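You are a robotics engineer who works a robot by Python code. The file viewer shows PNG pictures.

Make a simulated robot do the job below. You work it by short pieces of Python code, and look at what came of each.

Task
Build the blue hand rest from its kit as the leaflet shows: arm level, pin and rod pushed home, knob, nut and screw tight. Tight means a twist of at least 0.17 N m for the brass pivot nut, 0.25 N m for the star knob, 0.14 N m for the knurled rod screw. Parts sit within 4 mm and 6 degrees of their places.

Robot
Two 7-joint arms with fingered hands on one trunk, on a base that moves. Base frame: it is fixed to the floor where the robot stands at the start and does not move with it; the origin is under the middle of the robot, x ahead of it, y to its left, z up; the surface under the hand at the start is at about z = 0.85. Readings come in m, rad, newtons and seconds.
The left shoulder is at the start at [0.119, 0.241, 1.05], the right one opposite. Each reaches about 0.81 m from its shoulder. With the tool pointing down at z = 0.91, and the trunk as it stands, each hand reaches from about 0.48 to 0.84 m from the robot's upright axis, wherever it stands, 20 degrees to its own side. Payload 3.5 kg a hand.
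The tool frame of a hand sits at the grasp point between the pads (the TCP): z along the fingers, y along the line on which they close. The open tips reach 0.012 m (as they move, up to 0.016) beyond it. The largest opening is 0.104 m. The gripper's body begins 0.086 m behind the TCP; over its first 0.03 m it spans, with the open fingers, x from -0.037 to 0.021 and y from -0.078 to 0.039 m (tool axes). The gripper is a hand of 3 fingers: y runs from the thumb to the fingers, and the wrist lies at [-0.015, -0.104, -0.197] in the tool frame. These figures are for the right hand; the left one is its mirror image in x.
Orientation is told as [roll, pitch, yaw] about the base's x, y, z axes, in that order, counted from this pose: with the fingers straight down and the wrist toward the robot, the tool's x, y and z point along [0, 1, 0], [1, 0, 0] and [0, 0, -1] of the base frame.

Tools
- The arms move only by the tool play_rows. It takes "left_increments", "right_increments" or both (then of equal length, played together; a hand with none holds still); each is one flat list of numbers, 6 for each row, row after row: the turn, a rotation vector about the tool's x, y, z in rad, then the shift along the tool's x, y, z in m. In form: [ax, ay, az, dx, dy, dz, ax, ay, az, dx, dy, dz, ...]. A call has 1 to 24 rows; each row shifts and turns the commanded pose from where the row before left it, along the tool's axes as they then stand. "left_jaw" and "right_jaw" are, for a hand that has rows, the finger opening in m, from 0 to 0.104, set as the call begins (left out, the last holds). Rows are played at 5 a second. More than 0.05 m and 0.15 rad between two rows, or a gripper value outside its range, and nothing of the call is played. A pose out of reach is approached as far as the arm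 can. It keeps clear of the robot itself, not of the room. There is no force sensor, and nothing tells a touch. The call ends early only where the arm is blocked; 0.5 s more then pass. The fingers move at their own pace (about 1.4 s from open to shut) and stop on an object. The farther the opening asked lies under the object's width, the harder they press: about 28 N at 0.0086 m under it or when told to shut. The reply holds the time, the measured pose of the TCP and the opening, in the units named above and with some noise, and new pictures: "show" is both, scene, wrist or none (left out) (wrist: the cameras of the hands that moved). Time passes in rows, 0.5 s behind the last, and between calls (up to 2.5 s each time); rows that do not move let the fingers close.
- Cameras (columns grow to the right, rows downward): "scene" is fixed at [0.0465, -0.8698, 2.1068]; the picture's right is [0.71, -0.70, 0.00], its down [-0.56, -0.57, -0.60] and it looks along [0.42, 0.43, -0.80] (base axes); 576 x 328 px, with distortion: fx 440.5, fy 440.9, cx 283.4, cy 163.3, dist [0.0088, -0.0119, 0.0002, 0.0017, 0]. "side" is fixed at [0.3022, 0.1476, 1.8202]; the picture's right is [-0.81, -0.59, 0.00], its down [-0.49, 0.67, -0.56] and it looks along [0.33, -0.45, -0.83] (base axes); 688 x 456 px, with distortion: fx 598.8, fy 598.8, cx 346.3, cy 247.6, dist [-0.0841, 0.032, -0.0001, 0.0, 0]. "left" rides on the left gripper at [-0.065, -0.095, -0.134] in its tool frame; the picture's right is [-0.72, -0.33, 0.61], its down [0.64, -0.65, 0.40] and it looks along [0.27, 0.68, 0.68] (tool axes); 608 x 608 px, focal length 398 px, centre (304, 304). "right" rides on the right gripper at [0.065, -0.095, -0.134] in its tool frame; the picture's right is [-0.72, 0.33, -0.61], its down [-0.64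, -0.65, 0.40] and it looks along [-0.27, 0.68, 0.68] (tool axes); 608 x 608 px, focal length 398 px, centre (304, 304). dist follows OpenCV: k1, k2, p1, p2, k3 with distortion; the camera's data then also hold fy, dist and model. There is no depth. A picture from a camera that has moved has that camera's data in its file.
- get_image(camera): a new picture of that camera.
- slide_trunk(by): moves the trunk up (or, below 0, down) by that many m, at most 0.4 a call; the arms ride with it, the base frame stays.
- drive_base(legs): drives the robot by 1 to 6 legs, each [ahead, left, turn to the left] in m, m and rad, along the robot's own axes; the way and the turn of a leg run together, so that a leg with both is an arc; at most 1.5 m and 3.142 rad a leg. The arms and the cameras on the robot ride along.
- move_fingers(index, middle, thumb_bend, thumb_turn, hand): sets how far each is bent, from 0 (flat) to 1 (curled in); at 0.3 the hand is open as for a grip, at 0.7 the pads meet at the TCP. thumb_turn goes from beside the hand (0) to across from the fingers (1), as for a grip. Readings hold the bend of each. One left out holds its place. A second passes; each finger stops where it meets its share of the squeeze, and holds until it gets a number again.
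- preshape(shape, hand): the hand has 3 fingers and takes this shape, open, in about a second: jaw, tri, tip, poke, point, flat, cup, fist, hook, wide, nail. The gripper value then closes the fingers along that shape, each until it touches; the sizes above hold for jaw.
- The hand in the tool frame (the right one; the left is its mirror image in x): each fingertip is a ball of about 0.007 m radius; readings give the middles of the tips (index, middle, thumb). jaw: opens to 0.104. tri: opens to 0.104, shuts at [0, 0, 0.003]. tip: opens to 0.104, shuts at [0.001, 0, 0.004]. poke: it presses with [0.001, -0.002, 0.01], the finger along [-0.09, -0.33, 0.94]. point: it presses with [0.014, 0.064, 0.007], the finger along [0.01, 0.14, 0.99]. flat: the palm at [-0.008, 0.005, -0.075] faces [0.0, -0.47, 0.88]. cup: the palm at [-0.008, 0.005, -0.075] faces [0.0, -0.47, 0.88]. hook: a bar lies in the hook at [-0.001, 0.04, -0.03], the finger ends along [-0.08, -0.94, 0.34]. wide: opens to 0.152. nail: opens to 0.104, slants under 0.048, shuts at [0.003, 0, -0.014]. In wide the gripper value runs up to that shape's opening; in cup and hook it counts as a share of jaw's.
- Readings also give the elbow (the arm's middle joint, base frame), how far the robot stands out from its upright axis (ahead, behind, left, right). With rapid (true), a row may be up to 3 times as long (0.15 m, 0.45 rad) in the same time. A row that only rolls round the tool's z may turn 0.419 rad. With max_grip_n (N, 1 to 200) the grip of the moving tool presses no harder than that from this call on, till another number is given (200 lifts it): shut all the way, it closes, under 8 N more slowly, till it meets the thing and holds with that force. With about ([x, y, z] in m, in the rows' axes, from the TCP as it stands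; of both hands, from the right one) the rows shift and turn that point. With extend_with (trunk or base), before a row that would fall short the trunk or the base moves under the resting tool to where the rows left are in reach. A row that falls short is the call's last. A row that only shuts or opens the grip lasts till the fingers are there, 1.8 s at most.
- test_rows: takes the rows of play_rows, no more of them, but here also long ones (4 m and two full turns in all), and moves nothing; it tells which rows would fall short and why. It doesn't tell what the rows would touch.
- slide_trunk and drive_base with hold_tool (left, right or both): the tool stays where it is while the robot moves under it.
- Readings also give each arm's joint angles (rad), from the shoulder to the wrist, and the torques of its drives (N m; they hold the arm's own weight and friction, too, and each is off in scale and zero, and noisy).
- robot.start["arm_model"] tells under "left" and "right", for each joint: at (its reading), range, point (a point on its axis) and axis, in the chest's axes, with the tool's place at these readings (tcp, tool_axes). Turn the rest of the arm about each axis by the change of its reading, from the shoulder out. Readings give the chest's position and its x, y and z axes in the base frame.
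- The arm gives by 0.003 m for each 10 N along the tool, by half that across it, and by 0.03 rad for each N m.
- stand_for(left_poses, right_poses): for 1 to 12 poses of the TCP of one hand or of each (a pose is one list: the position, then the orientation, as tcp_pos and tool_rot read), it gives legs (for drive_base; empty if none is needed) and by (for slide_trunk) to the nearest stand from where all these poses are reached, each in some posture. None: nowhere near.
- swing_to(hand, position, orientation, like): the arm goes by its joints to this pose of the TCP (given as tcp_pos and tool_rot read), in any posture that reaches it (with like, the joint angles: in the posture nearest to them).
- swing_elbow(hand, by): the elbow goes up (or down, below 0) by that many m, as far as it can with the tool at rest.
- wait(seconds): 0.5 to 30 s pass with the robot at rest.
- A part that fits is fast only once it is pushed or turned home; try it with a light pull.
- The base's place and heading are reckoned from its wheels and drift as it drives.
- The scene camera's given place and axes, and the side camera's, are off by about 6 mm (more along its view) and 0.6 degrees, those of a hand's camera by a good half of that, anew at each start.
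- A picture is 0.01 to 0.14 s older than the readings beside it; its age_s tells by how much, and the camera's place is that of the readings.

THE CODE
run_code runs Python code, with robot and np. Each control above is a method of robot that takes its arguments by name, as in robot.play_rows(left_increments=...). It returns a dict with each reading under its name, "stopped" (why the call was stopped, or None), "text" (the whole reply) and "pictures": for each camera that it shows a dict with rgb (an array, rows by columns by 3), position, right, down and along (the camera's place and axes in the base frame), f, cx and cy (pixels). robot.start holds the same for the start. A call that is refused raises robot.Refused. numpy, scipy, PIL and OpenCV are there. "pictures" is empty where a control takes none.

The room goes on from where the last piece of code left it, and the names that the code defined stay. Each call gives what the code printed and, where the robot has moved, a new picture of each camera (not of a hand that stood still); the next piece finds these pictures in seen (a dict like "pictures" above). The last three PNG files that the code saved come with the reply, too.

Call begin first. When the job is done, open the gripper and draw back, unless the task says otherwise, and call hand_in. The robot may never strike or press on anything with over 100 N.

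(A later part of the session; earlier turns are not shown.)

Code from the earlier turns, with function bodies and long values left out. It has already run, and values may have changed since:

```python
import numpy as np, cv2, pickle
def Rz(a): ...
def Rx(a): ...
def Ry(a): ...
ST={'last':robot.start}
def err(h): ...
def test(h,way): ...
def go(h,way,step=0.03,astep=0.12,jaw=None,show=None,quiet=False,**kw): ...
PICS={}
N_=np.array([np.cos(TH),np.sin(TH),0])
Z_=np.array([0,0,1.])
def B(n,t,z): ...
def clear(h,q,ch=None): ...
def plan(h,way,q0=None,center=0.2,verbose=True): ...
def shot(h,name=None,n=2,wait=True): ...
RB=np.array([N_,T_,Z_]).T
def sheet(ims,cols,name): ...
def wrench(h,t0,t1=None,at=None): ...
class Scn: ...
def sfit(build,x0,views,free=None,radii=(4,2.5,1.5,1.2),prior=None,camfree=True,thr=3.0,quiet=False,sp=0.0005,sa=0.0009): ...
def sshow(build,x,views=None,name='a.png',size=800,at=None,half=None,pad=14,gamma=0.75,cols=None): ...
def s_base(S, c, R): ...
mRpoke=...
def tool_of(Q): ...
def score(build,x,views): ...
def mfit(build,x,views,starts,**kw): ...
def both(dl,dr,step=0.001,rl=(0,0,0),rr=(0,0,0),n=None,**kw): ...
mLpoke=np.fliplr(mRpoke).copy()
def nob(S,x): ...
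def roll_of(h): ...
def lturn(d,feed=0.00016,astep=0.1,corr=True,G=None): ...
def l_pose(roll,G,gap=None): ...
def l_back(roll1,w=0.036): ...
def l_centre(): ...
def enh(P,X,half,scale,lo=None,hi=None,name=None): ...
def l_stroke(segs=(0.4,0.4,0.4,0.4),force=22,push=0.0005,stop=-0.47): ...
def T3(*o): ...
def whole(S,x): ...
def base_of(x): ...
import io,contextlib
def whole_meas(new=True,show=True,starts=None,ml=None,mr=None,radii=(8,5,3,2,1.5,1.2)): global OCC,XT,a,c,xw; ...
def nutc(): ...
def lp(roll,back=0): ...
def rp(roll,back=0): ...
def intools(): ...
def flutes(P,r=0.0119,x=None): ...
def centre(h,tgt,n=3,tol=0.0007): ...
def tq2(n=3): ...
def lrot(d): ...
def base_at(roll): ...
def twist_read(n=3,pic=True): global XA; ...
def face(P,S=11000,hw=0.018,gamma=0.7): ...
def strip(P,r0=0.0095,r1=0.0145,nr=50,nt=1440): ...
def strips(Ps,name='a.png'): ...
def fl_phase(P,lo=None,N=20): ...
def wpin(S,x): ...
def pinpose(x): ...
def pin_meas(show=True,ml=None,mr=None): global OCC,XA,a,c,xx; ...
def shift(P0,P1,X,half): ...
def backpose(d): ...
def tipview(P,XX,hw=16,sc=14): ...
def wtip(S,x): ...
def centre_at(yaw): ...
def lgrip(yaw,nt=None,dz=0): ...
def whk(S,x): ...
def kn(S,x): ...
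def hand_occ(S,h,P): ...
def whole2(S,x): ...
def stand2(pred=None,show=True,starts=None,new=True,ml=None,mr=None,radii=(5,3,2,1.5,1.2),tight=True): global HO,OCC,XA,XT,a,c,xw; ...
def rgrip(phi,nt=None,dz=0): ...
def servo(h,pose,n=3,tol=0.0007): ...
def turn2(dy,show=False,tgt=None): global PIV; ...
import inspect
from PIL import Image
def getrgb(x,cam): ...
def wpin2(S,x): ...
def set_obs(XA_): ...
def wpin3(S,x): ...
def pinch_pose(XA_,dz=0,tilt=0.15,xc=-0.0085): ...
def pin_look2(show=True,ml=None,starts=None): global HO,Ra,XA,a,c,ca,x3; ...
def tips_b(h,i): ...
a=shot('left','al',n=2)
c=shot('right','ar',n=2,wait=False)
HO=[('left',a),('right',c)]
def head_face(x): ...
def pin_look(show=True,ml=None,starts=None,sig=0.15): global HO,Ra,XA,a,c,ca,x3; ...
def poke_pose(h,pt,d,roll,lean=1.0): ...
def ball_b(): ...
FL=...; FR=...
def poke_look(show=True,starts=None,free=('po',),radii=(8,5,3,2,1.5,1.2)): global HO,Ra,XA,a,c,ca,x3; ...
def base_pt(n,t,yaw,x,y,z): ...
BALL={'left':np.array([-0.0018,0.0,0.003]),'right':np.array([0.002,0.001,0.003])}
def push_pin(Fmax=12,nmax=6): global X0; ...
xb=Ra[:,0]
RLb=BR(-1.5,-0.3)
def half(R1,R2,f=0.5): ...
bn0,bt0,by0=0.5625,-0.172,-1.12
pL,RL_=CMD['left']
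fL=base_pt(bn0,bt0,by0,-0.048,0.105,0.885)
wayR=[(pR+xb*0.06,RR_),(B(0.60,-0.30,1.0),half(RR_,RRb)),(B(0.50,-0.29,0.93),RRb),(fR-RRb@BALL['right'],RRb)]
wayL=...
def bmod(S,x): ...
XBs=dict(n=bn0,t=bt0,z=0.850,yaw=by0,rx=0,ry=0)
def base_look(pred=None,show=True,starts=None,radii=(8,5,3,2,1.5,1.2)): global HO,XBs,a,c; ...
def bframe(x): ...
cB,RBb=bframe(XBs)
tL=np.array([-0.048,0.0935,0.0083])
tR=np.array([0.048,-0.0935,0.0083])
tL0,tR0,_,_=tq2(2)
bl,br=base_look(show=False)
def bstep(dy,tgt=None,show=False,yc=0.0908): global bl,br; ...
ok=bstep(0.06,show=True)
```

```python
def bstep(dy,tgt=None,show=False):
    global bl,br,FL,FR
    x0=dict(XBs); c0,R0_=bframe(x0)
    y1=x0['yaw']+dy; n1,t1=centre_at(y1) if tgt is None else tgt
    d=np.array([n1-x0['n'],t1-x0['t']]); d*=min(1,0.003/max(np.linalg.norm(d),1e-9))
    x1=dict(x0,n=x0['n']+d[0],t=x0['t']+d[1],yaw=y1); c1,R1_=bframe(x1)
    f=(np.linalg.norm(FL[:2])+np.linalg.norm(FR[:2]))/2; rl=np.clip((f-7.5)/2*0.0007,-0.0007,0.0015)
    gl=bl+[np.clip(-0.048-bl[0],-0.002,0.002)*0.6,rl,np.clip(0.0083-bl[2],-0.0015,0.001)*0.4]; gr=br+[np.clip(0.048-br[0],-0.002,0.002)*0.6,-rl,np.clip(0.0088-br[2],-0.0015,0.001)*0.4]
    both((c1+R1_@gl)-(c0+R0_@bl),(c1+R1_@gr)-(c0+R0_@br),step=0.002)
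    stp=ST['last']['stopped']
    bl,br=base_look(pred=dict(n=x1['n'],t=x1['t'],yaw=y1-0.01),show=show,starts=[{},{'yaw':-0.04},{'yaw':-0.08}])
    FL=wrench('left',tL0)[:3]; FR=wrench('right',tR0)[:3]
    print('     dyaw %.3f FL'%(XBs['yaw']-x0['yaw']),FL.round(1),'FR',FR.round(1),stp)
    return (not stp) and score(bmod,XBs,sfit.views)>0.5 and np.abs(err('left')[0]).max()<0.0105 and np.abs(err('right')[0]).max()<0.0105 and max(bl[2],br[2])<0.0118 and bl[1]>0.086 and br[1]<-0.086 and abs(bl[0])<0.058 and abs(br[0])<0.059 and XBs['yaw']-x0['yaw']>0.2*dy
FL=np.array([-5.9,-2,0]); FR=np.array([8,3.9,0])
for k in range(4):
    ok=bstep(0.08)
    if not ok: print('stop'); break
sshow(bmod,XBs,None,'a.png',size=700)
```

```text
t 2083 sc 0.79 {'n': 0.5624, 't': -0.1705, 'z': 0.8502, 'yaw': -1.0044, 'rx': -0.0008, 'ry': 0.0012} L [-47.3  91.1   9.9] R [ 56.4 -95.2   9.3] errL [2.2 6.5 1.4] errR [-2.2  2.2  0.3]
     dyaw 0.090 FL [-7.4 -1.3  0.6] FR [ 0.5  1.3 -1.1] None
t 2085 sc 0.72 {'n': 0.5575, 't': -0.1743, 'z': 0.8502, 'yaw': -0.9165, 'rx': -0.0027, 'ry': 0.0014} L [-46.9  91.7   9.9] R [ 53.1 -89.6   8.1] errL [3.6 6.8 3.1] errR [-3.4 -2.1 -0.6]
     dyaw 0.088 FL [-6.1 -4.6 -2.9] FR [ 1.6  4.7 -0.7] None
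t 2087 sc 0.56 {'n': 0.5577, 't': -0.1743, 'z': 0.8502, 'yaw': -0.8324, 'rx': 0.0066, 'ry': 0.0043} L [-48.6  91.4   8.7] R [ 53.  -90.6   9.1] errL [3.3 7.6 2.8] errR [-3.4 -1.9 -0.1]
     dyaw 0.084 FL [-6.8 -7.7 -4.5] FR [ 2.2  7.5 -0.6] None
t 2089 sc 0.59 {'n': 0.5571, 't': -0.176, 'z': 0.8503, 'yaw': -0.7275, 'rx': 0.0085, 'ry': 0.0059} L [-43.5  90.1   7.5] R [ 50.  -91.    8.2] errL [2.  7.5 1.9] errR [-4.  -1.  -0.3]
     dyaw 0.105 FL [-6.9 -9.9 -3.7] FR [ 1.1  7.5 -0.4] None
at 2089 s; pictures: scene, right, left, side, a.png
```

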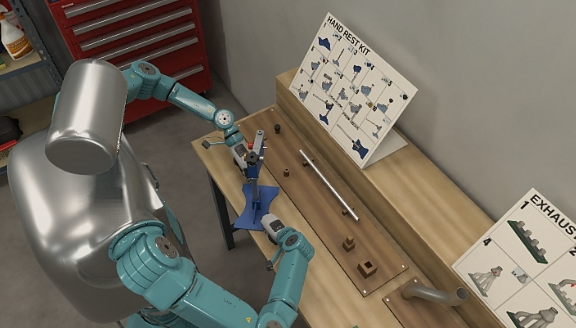

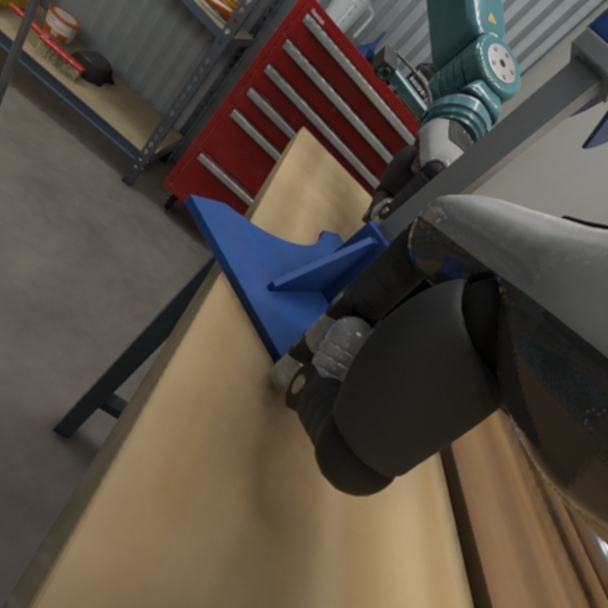

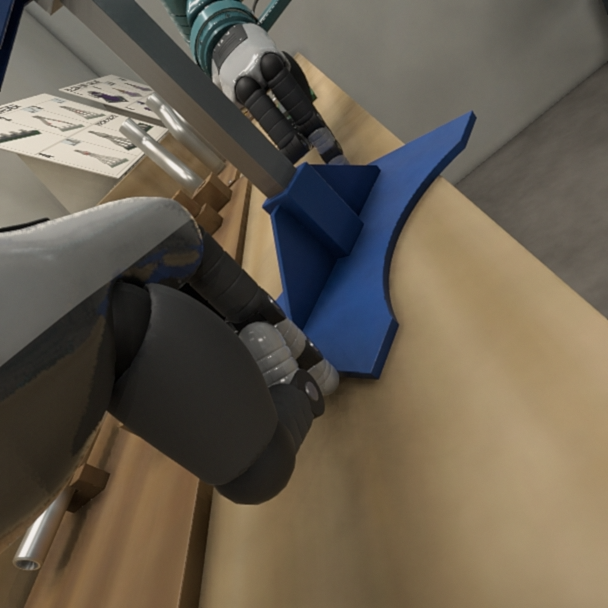

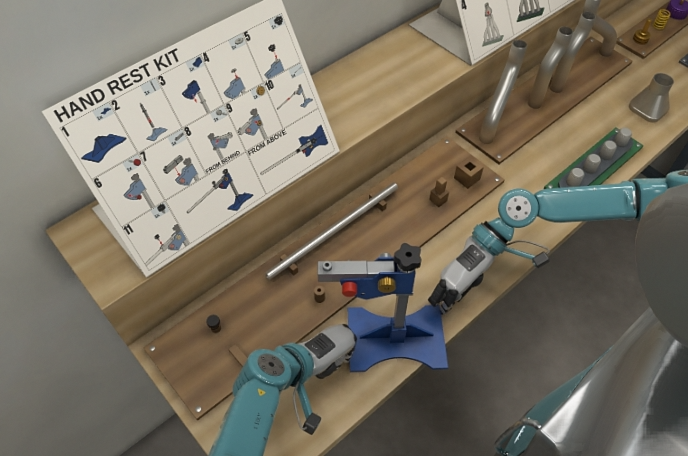

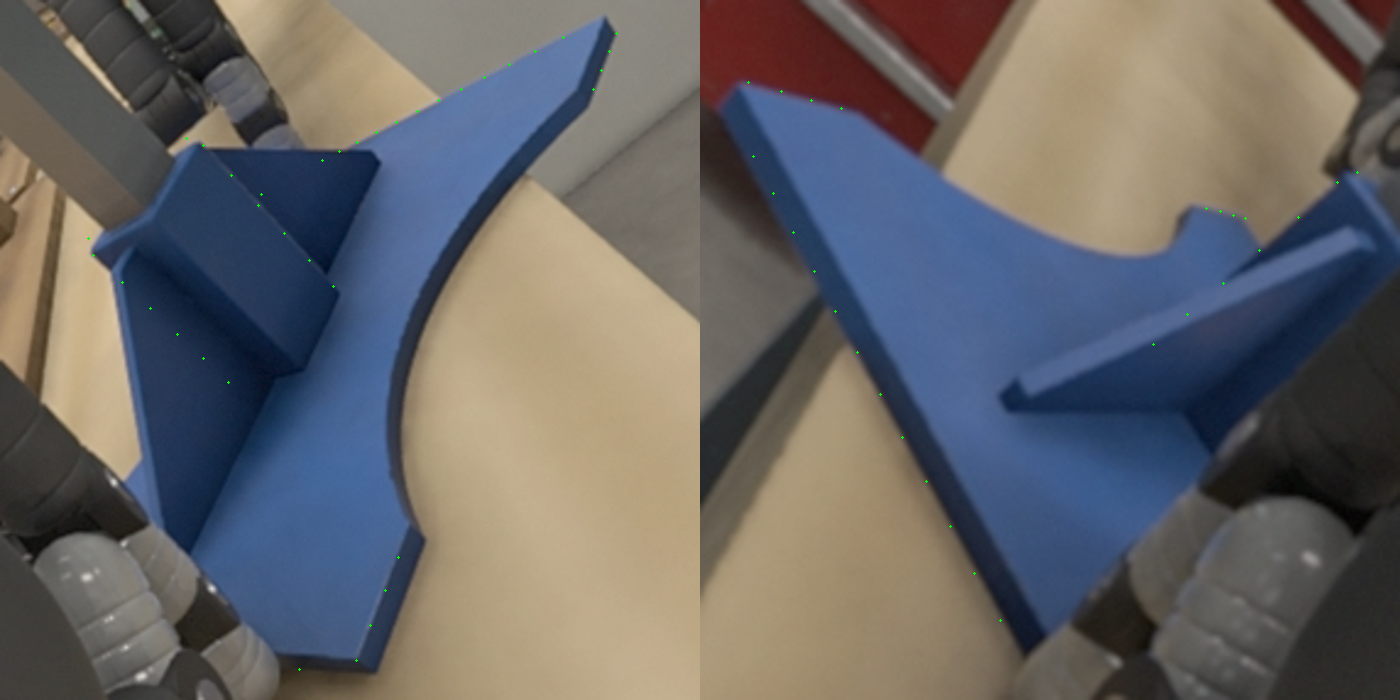

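```python
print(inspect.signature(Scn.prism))
def bmod(S,x):
    R=RB@Rz(x['yaw'])@Rx(x['rx'])@Ry(x['ry']); c0=B(x['n'],x['t'],x['z'])
    w=x.get('w',0.062); l=x.get('l',0.0853); th=x.get('th',0.0045); k=x.get('k',0.06); wx_=x.get('ww',0.039)
    rad=(k*k+(w-wx_)**2)/(2*(w-wx_)); al=np.linspace(-1,1,11)[1:-1]*np.arcsin(k/rad)
    arc=[(wx_+rad*(1-np.cos(u)),rad*np.sin(u)) for u in al]
    prof=[(w,l),(-w,l),(-w,k)]+[(-p,-q) for p,q in arc]+[(-w,-k),(-w,-l),(w,-l),(w,-k)]+arc+[(w,k)]
    S.prism(c0,R[:,0],R[:,1],R[:,2],prof,0,th,[16,5]+[2]*10+[5,16,5]+[2]*10+[5],0)
    rt=x.get('rt',0.002); rl=x.get('rl',0.066); rh=x.get('rh',0.05); r0=x.get('r0',0.009)
    for sg in (1,-1):
        pr=[(sg*0.0123,th),(sg*rl,th),(sg*rl,r0),(sg*0.0123,rh)]; n_=[0,0,10,0]
        if sg<0: pr=pr[::-1]; n_=[10,0,0,0]
        S.prism(c0,R[:,1],R[:,2],R[:,0],pr,-rt,rt,n_,0)
    S.box(c0+R[:,2]*0.0566,R,0.0123,0.0123,-0.0521,0,5,6,caps=(0,1))
    if S.vis:
        S.cyl(c0+R[:,2]*0.057,c0+R[:,2]*0.23,0.014,0,0)
        for h,P in HO:
            p,Rr=P['tool']; S.cyl(p+Rr@np.array([0,0,0.01]),p+Rr@np.array([0,0.03,-0.06]),0.011,0,0)
            if np.linalg.norm(S.cam-P['position'])>0.02: S.cyl(p+Rr@np.array([0,0,-0.03]),p+Rr@np.array([0,-0.04,-0.16]),0.045,0,0)
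xx_=dict(XBs,th=0.0045,k=0.06,ww=0.039,rt=0.002,rl=0.066,rh=0.05,r0=0.009,rx=0,ry=0)
xx_=mfit(bmod,xx_,[a,c],[{},{'yaw':-0.02},{'yaw':0.02},{'n':0.002},{'n':-0.002}],free=['n','t','z','yaw','th','k','ww','rt','rl','rh','r0'],radii=(8,5,3,2,1.5,1.2),sp=0.0015,sa=0.003,prior={'z':(0.85,0.0005)})
sshow(bmod,xx_,None,'a.png',size=800)
```

```text
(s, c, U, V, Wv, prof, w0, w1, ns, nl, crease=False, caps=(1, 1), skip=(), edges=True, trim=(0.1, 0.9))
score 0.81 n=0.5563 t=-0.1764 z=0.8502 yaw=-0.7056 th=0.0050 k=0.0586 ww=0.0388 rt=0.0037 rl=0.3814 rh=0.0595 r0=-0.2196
at 2089 s; pictures: a.png
```

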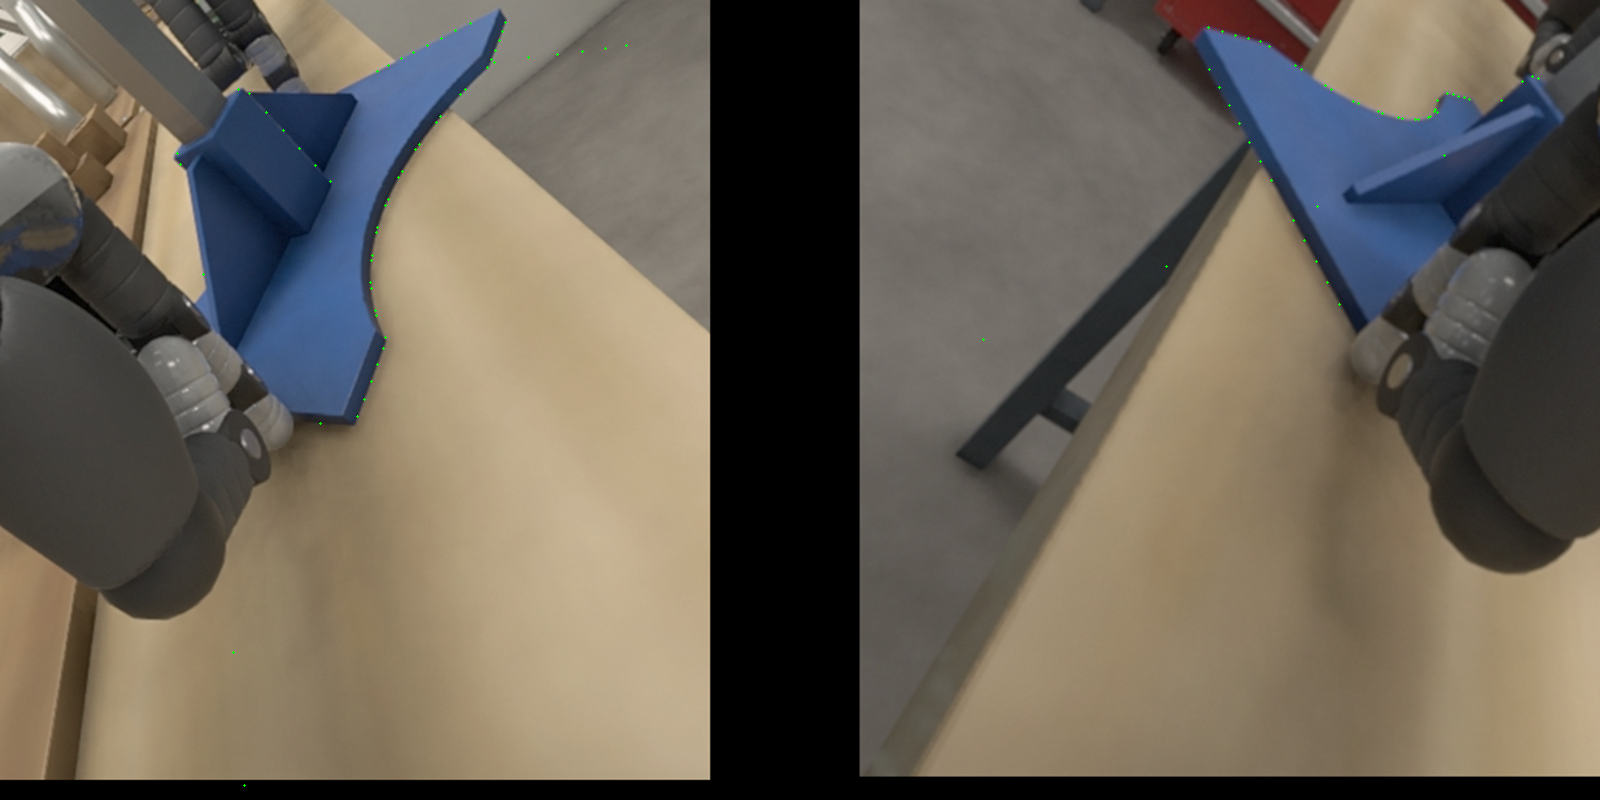

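```python
xx_.update(rt=0.002,rl=0.066,rh=0.052,r0=0.011)
xx_=mfit(bmod,xx_,[a,c],[{},{'r0':-0.003},{'rh':0.003}],free=['n','t','z','yaw','rh','r0'],radii=(5,3,2,1.5,1.2),sp=0.0015,sa=0.003,prior={'z':(0.85,0.0005)})
XBs=dict(xx_)
bl,br=base_look(show=False)
for k in range(9):
    dy=min(0.08,0.02-XBs['yaw'])
    if dy<0.01: break
    ok=bstep(dy)
    if not ok: print('stop'); break
sshow(bmod,XBs,None,'a.png',size=700)
```

```text
score 0.87 n=0.5563 t=-0.1763 z=0.8502 yaw=-0.7048 rh=0.0601 r0=0.0098
t 2090 sc 0.89 {'n': 0.5564, 't': -0.1767, 'z': 0.8502, 'yaw': -0.7045, 'rx': -0.0023, 'ry': -0.001, 'th': 0.005, 'k': 0.0586, 'ww': 0.0388, 'rt': 0.002, 'rl': 0.066, 'rh': 0.0601, 'r0': 0.0098} L [-40.9  91.1   9.2] R [ 47.4 -90.3   7.9] errL [2.  7.5 1.9] errR [-4.1 -1.  -0.4]
t 2092 sc 0.89 {'n': 0.5577, 't': -0.1787, 'z': 0.8502, 'yaw': -0.6089, 'rx': -0.0018, 'ry': -0.0003, 'th': 0.005, 'k': 0.0586, 'ww': 0.0388, 'rt': 0.002, 'rl': 0.066, 'rh': 0.0601, 'r0': 0.0098} L [-37.   91.2   8.7] R [ 46.6 -90.6   9.4] errL [2.2 7.4 2.8] errR [-3.1 -1.   0. ]
     dyaw 0.096 FL [-5.  -7.9 -5. ] FR [ 3.4  6.6 -0.5] None
t 2094 sc 0.88 {'n': 0.5592, 't': -0.1797, 'z': 0.8501, 'yaw': -0.4998, 'rx': -0.0008, 'ry': -0.0011, 'th': 0.005, 'k': 0.0586, 'ww': 0.0388, 'rt': 0.002, 'rl': 0.066, 'rh': 0.0601, 'r0': 0.0098} L [-35.8  92.1   9. ] R [ 46.2 -91.    9.6] errL [0.2 5.9 2.6] errR [-3.  -0.2  1.7]
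     dyaw 0.109 FL [-4.5 -5.4 -4. ] FR [ 4.3  4.6 -1.1] None
t 2096 sc 0.90 {'n': 0.5611, 't': -0.181, 'z': 0.85, 'yaw': -0.4081, 'rx': -0.0019, 'ry': 0.0008, 'th': 0.005, 'k': 0.0586, 'ww': 0.0388, 'rt': 0.002, 'rl': 0.066, 'rh': 0.0601, 'r0': 0.0098} L [-35.8  93.7   8.8] R [ 47.9 -90.4   8.8] errL [0.7 5.5 1. ] errR [-1.9 -1.1 -0.7]
     dyaw 0.092 FL [-5.1 -4.4 -2.7] FR [ 5.4  4.4 -0.2] None
t 2098 sc 0.89 {'n': 0.5629, 't': -0.1795, 'z': 0.85, 'yaw': -0.3158, 'rx': -0.0008, 'ry': 0.0012, 'th': 0.005, 'k': 0.0586, 'ww': 0.0388, 'rt': 0.002, 'rl': 0.066, 'rh': 0.0601, 'r0': 0.0098} L [-35.   93.6   8.4] R [ 48.9 -90.5   9. ] errL [0.1 5.3 1.8] errR [-0.9  1.4  0.1]
     dyaw 0.092 FL [-3.8 -5.  -3.9] FR [ 6.1  4.9 -0.9] None
t 2100 sc 0.92 {'n': 0.564, 't': -0.1803, 'z': 0.85, 'yaw': -0.2448, 'rx': -0.0021, 'ry': 0.0001, 'th': 0.005, 'k': 0.0586, 'ww': 0.0388, 'rt': 0.002, 'rl': 0.066, 'rh': 0.0601, 'r0': 0.0098} L [-36.1  94.2   8. ] R [ 52.1 -90.2   9.5] errL [-0.9  6.6  1.3] errR [-0.1  0.6  1.8]
     dyaw 0.071 FL [-3.8 -5.7 -2.6] FR [ 6.2  7.5 -2.4] None
t 2102 sc 0.93 {'n': 0.5649, 't': -0.1811, 'z': 0.8499, 'yaw': -0.1668, 'rx': -0.0018, 'ry': 0.0008, 'th': 0.005, 'k': 0.0586, 'ww': 0.0388, 'rt': 0.002, 'rl': 0.066, 'rh': 0.0601, 'r0': 0.0098} L [-35.1  94.3   8.3] R [ 52.7 -90.3   9.7] errL [0.8 5.2 1.6] errR [-1.4 -2.5  0.9]
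     dyaw 0.078 FL [-4.3 -5.5 -2.6] FR [ 5.3  7.5 -0.3] None
t 2104 sc 0.97 {'n': 0.5649, 't': -0.1796, 'z': 0.85, 'yaw': -0.0784, 'rx': 0.0007, 'ry': 0.0008, 'th': 0.005, 'k': 0.0586, 'ww': 0.0388, 'rt': 0.002, 'rl': 0.066, 'rh': 0.0601, 'r0': 0.0098} L [-33.6  92.9   8.2] R [ 53.  -91.6   8.5] errL [-1.3  4.5  1.4] errR [-1.2 -1.2  0.7]
     dyaw 0.088 FL [-4.9 -6.3 -1.4] FR [ 6.9  8.  -0.9] None
t 2106 sc 0.93 {'n': 0.5673, 't': -0.1794, 'z': 0.8501, 'yaw': -0.0029, 'rx': -0.0002, 'ry': 0.0007, 'th': 0.005, 'k': 0.0586, 'ww': 0.0388, 'rt': 0.002, 'rl': 0.066, 'rh': 0.0601, 'r0': 0.0098} L [-33.1  92.5   8.6] R [ 52.8 -92.1   8.8] errL [-0.9  6.2  1.9] errR [-1.5 -1.4  0.4]
     dyaw 0.076 FL [-4.4 -6.  -2.3] FR [6.4 7.5 0.1] None
t 2108 sc 0.95 {'n': 0.5675, 't': -0.1799, 'z': 0.85, 'yaw': 0.0196, 'rx': -0.0009, 'ry': 0.0008, 'th': 0.005, 'k': 0.0586, 'ww': 0.0388, 'rt': 0.002, 'rl': 0.066, 'rh': 0.0601, 'r0': 0.0098} L [-32.3  92.7   8.8] R [ 54.3 -92.    9. ] errL [-0.3  6.3  2.1] errR [-1.8  0.2  1. ]
     dyaw 0.022 FL [-2.7 -6.3 -2.9] FR [6.3 6.9 0.3] None
at 2108 s; pictures: scene, right, left, side, a.png
```

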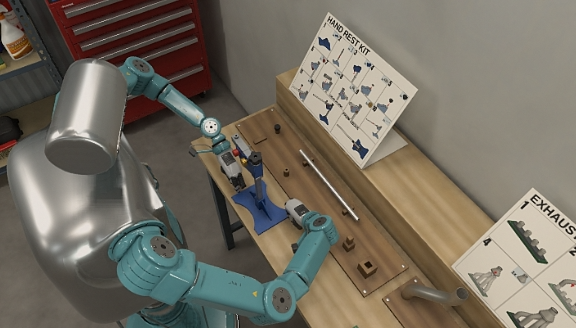

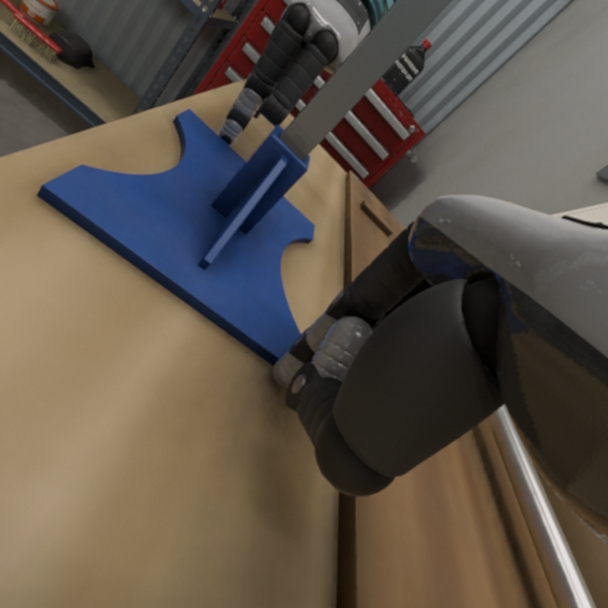

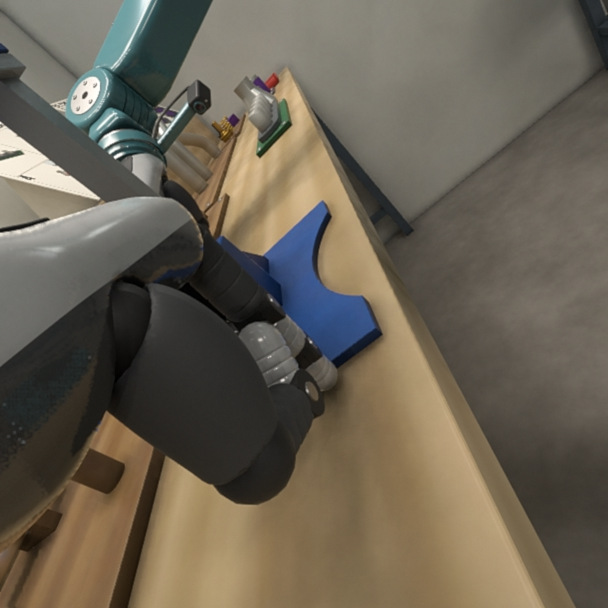

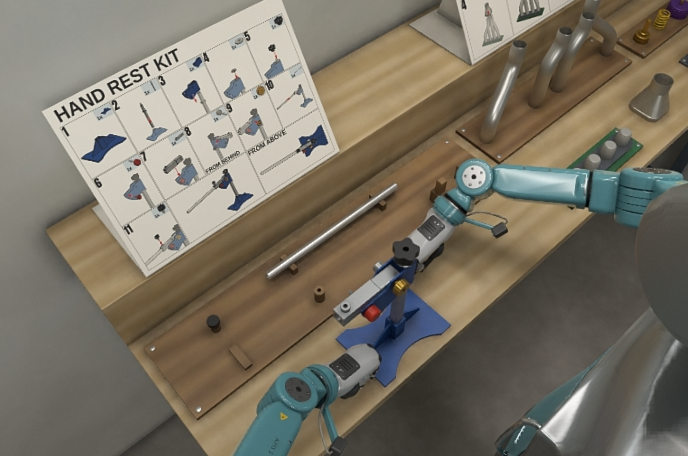

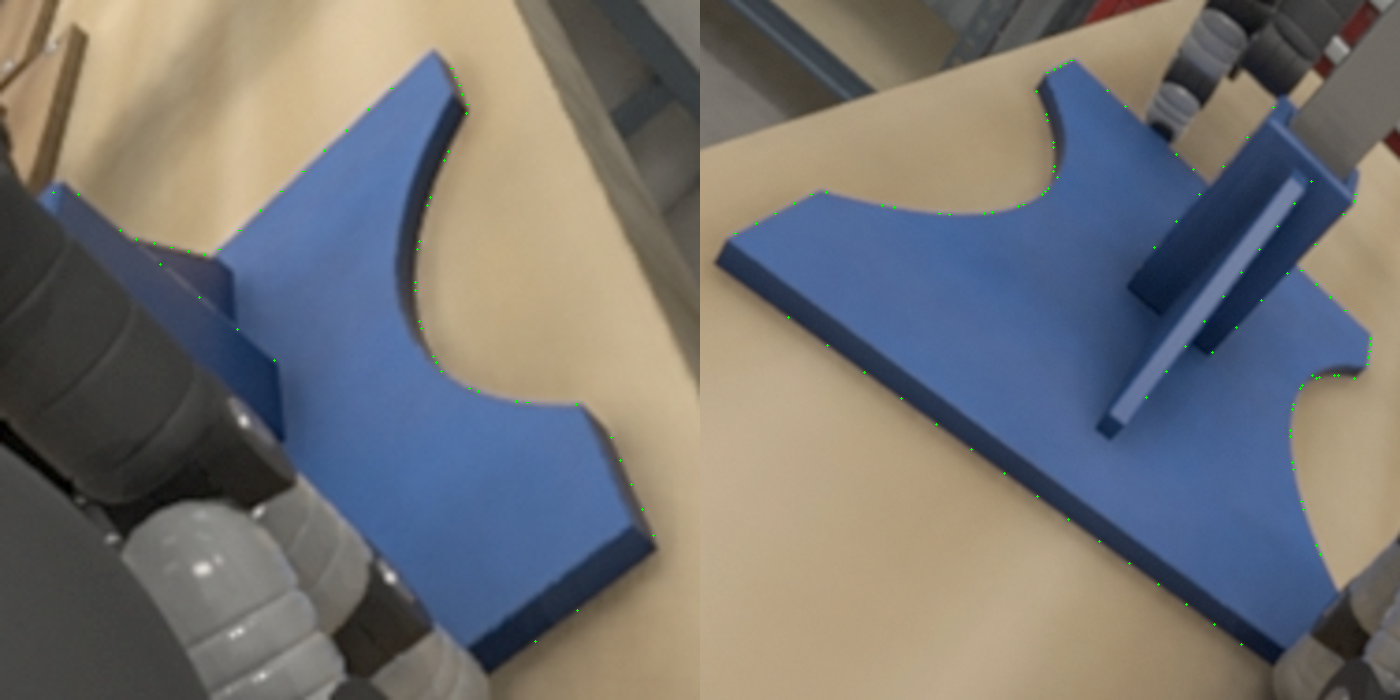

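```python
cB,RBb=bframe(XBs)
both(RBb@np.array([0,0.006,0.001]),RBb@np.array([0,-0.005,0.001]),step=0.0015)
both(RBb@np.array([0,0.012,0.02]),RBb@np.array([0,-0.012,0.02]),step=0.005)
bl,br=base_look(show=False)
S0=robot.start['pictures']['side']; S1=robot.get_image(camera='side')['pictures']['side']
ims=[Image.fromarray(S['rgb']).crop((320,260,470,400)).resize((900,840),Image.BICUBIC) for S in (S0,S1)]
sheet(ims,2,'a.png')
print(list(PICS.keys())[:60])
```

```text
t 2111 sc 0.94 {'n': 0.5675, 't': -0.1803, 'z': 0.8499, 'yaw': 0.0198, 'rx': -0.0004, 'ry': 0.0012, 'th': 0.005, 'k': 0.0586, 'ww': 0.0388, 'rt': 0.002, 'rl': 0.066, 'rh': 0.0601, 'r0': 0.0098} L [-33.  110.4  29.1] R [  54.4 -110.    30.3] errL [-0.9  1.8  0.1] errR [-0.9  1.2 -0.9]
['leaf1', 'leaf2', 'leaf3', 'leaf4', 'leaf5', 'leaf6', 'leaf7', 'cl0', 'cl1', 'cl2', 'cl7', 'cl5', 'cl4', 'cl8', 'cr5', 'cr5b', 'cr0', 'cr1', 'cr2', 'cr7', 'cr4', 'cr8', 'b1', 'b2', 'b3', 'p3', 'p1', 'p2', 'hand1', 'p5', 'p6', 'p7', 'p8', 'p9', 'p10', 'p11', 'i1r', 'i1l', 'i2r', 'i2l', 'i3r', 'i3l', 'i4r', 'i4l', 'i5r', 'i5l', 'i6r', 'i6l', 'k1', 'k2', 'k3', 'k4', 'j1r', 'j1l', 'j2l', 'j3r', 'j3l', 'j4r', 'j4l', 'w1']
at 2111 s; pictures: scene, right, left, side, a.png
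```

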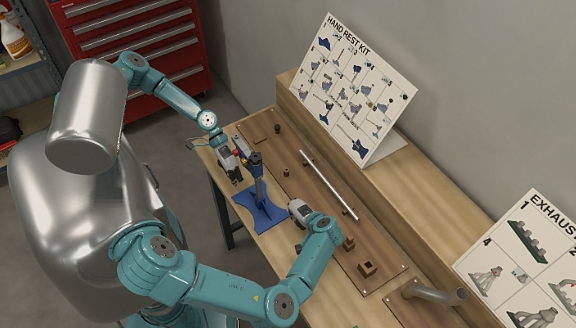

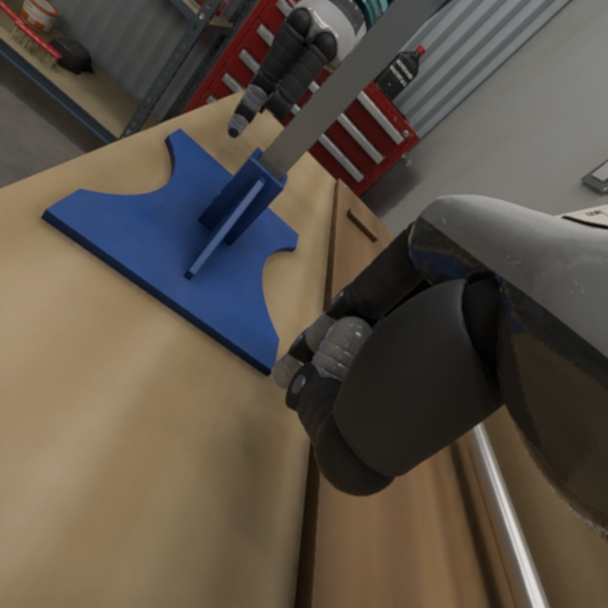

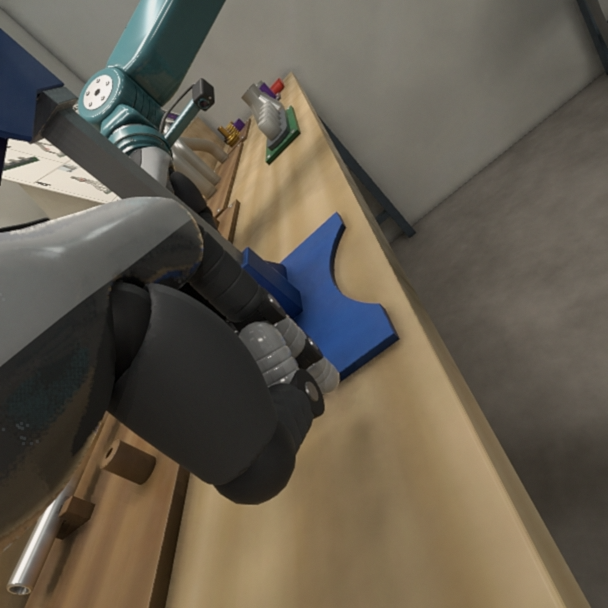

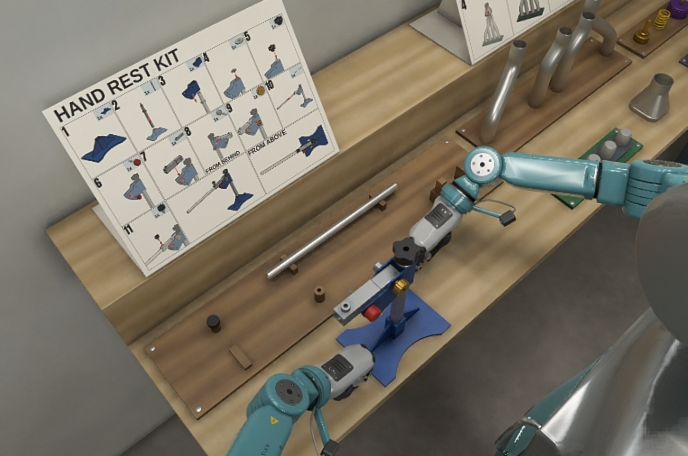

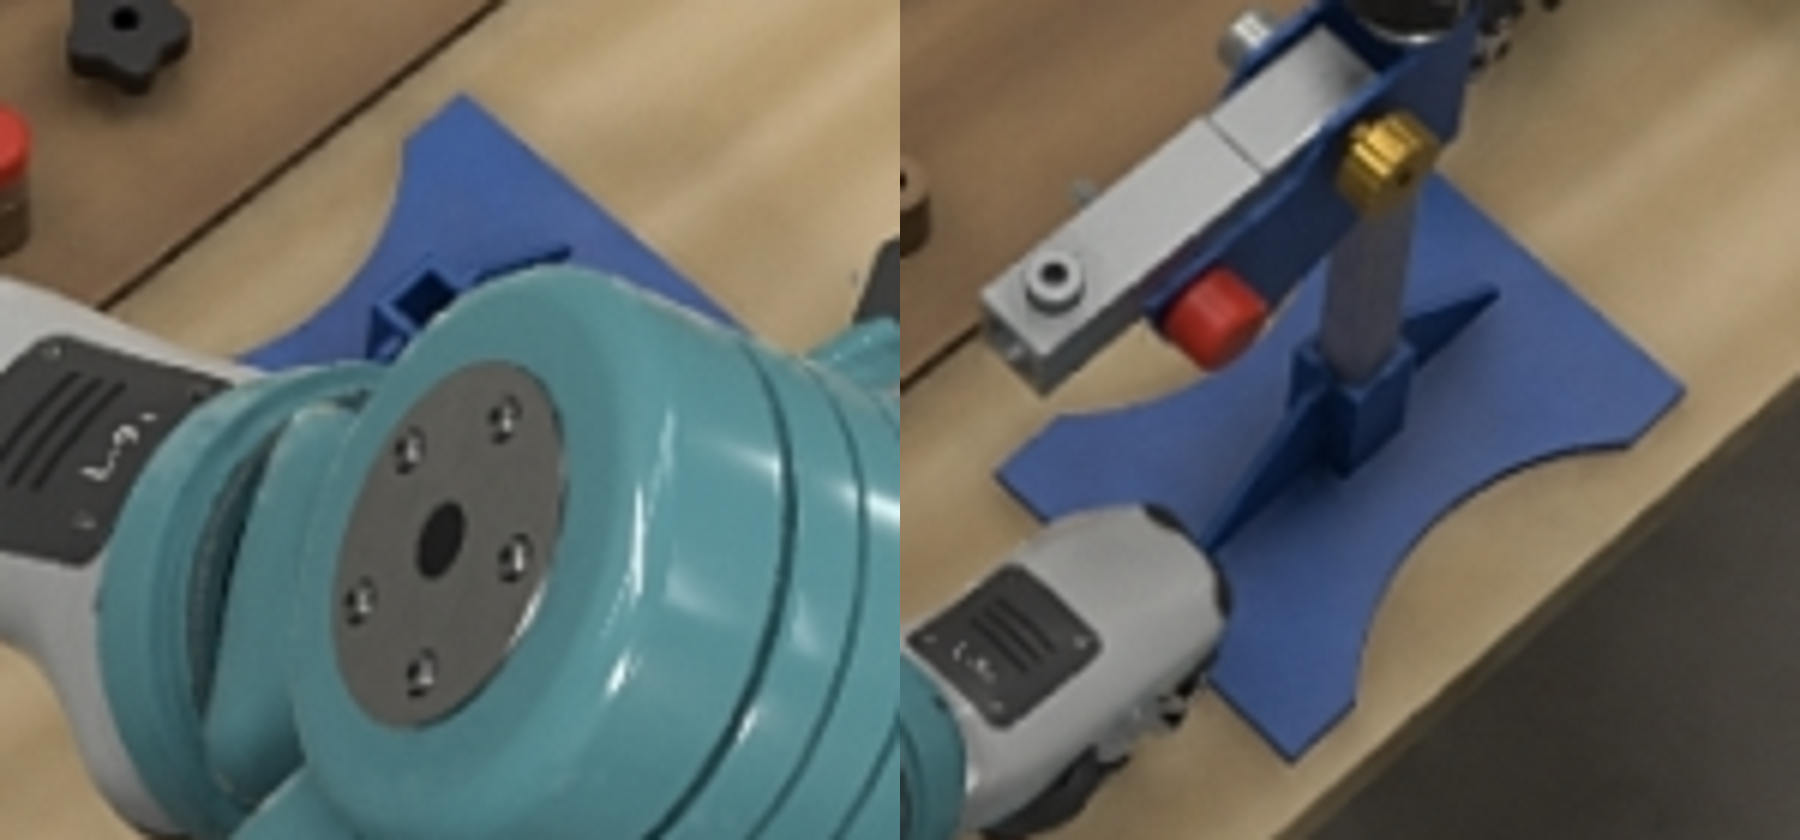

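```python
cB,RBb=bframe(XBs)
gL=np.array([-0.076,0.072,0.025]); gR=np.array([-0.076,-0.072,0.025])
both(RBb@(np.array([-0.076,0.105,0.028])-bl),RBb@(np.array([-0.076,-0.108,0.028])-br),step=0.01)
both(RBb@(gL-[-0.076,0.105,0.028]),RBb@(gR-[-0.076,-0.108,0.028]),step=0.006)
XBs={k:v for k,v in XBs.items()}
def base_look(pred=None,show=True,starts=None,radii=(8,5,3,2,1.5,1.2)):
    global a,c,XBs,HO
    a=shot('left','al',n=1); c=shot('right','ar',n=1,wait=False); a['mask']=mLpoke; c['mask']=mRpoke; HO=[('left',a),('right',c)]
    x=dict(XBs); x.update(pred or {})
    with contextlib.redirect_stdout(io.StringIO()):
        XBs=mfit(bmod,x,[a,c],starts or [{},{'yaw':0.03},{'yaw':-0.03}],free=['n','t','z','yaw','rx','ry'],radii=radii,sp=0.0015,sa=0.003,prior={'z':(0.85,0.0005),'rx':(0,0.005),'ry':(0,0.005)})
    R=RB@Rz(XBs['yaw']); c0=B(XBs['n'],XBs['t'],XBs['z']); out=[]
    for i,h in enumerate(('left','right')):
        p,Rr=tool_of(sfit.views[i]); out.append(R.T@(p+Rr@np.array(ST['last'][h+'_fingertips'][0])-c0))
    print('t %.0f sc %.2f'%(ST['last']['clock'],score(bmod,XBs,sfit.views)),[round(float(XBs[k]),4) for k in ('n','t','z','yaw','rx','ry')],'L',(out[0]*1000).round(1),'R',(out[1]*1000).round(1),'errL',(RB.T@err('left')[0]*1000).round(1),'errR',(RB.T@err('right')[0]*1000).round(1))
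    if show: sshow(bmod,XBs,None,'a.png',size=700)
    return out
bl,br=base_look()
print(clear('left',np.array(ST['last']['left_joint angles'])),clear('right',np.array(ST['last']['right_joint angles'])))
```

```text
t 2117 sc 0.98 [0.5674, -0.179, 0.8501, 0.0212, 0.0002, -0.0013] L [-75.5  71.3  25.2] R [-76.6 -71.3  25.2] errL [-0.2  3.3  1.8] errR [-2.3  2.7  0.7]
(np.float64(0.03699025398647119), 'palm-bench') (np.float64(0.03661068009072436), 'palm-bench')
at 2117 s; pictures: scene, right, left, side, a.png
```

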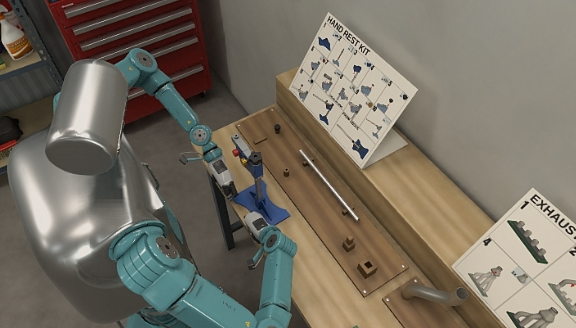

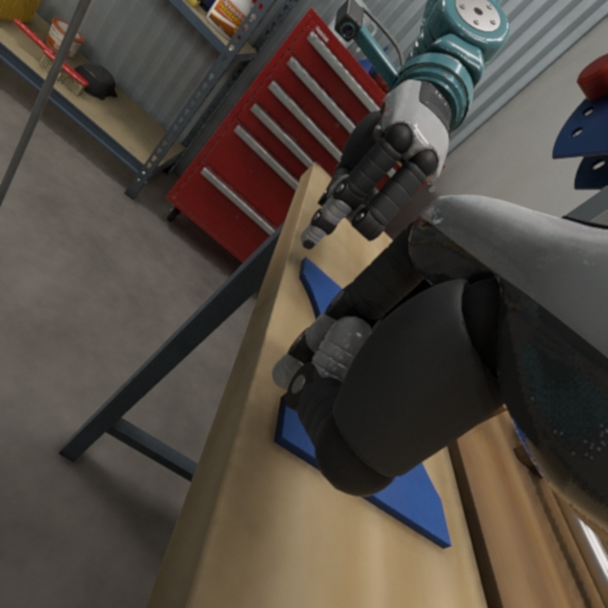

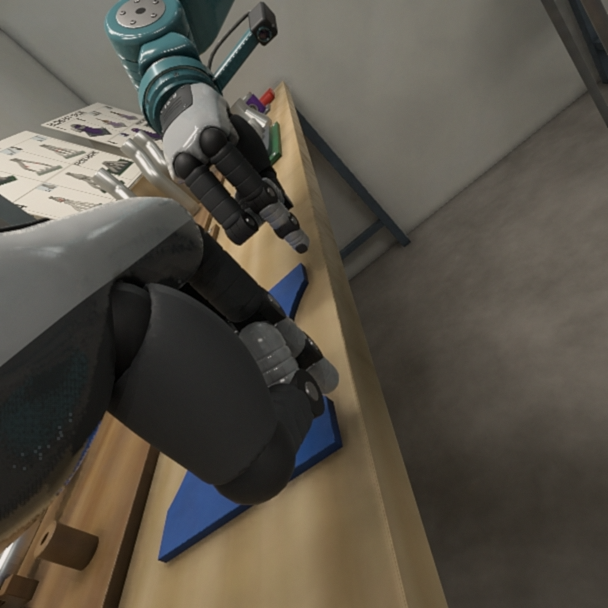

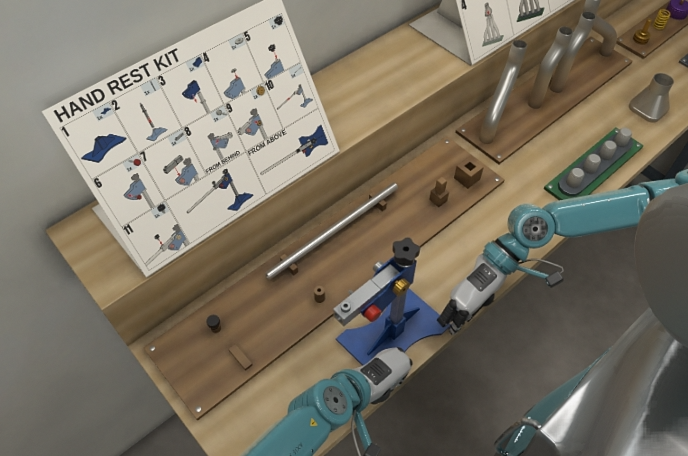

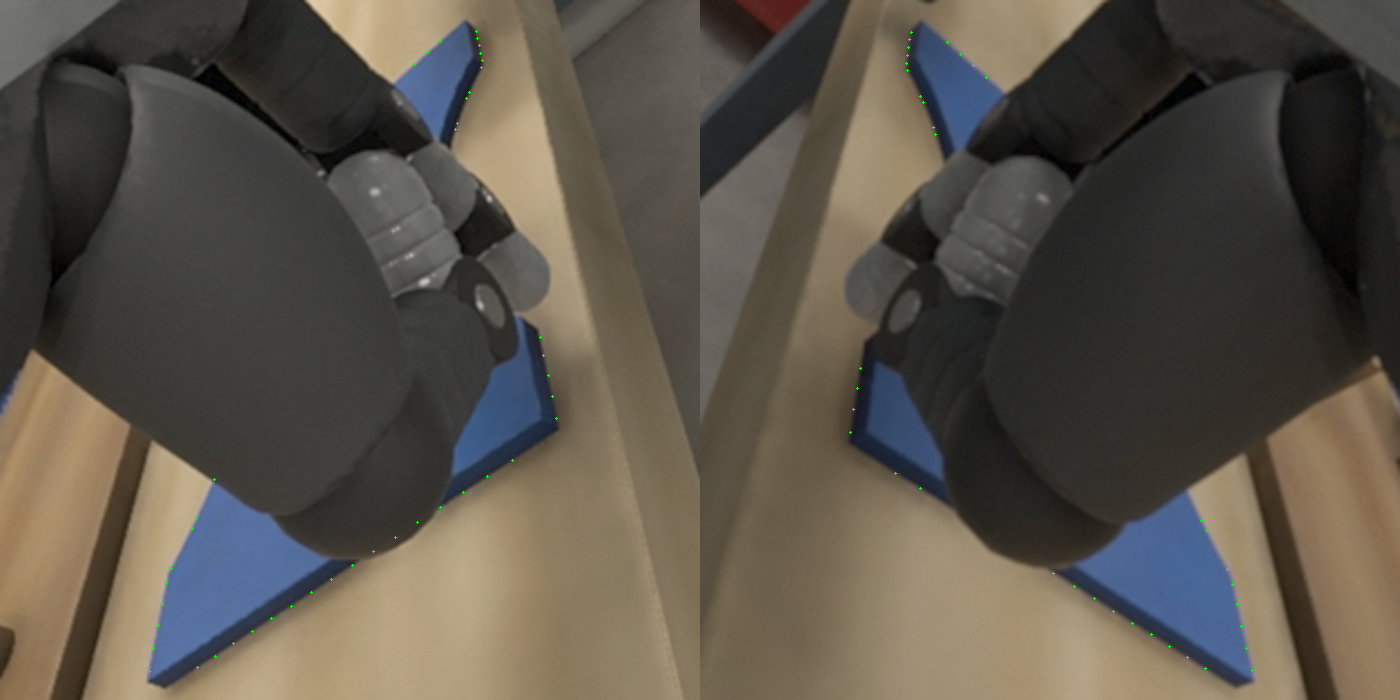

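```python
cB,RBb=bframe(XBs)
both(RBb@(np.array([-0.073,0.072,0.009])-bl),RBb@(np.array([-0.073,-0.072,0.009])-br),step=0.003)
bl,br=base_look(show=False)
for k in range(5):
    dn=0.5835-XBs['n']; dyw=0.02-XBs['yaw']
    if dn<0.0012: break
    cB,RBb=bframe(XBs); s=min(dn,0.006); dt=np.clip((-0.1835-XBs['t']),-0.3*s,0.3*s)
    gl=np.array([s+max(0,-0.0688-bl[0])-np.clip(dyw*0.072,-0.002,0.002),dt,np.clip(0.0085-bl[2],-0.001,0.001)*0.6]); gr=np.array([s+max(0,-0.0688-br[0])+np.clip(dyw*0.072,-0.002,0.002),dt,np.clip(0.0085-br[2],-0.001,0.001)*0.6])
    both(RBb@gl,RBb@gr,step=0.0015)
    bl,br=base_look(pred=dict(n=XBs['n']+s*0.7),show=False,starts=[{},{'n':-0.003},{'n':0.002}])
    if max(bl[2],br[2])>0.012 or score(bmod,XBs,sfit.views)<0.6 or ST['last']['stopped']: print('stop'); break
both(-N_*0.008,-N_*0.008,step=0.002); both(Z_*0.03,Z_*0.03,step=0.008)
bl,br=base_look()
```

```text
t 2119 sc 1.00 [0.5671, -0.1793, 0.85, 0.0181, 0.0005, -0.0004] L [-73.3  72.1   9.4] R [-72.4 -71.7   8.3] errL [-0.4  2.   2.2] errR [-2.2  2.6 -1.1]
t 2121 sc 0.98 [0.5693, -0.1797, 0.85, 0.0174, 0.0009, -0.0005] L [-67.1  71.6   8.9] R [-67.4 -73.8   7.8] errL [-4.2  2.5  2. ] errR [-3.8  2.6 -0.8]
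t 2123 sc 1.00 [0.5758, -0.1809, 0.8501, 0.0285, 0.0004, -0.0013] L [-67.1  69.2   8.3] R [-67.6 -74.3   8.1] errL [-4.7  1.   2. ] errR [-3.4  2.1  1.7]
t 2125 sc 1.00 [0.5816, -0.1809, 0.85, 0.025, 0.001, -0.0004] L [-67.1  67.4   8.2] R [-68.2 -74.2   8.4] errL [-4.4  1.8  0.8] errR [-3.7  3.5 -0.9]
t 2127 sc 0.98 [0.5846, -0.1809, 0.8501, 0.023, 0.0016, -0.001] L [-68.2  65.7   7.7] R [-67.8 -76.7   8.1] errL [-4.3  3.5  2.2] errR [-2.3  2.5 -1.2]
t 2130 sc 0.99 [0.5845, -0.1808, 0.85, 0.0228, 0.0005, -0.002] L [-72.3  67.9  39.1] R [-76.9 -77.1  37.6] errL [-1.2  2.6  3.1] errR [-2.   2.8 -2.4]
at 2131 s; pictures: scene, right, left, side, a.png
```

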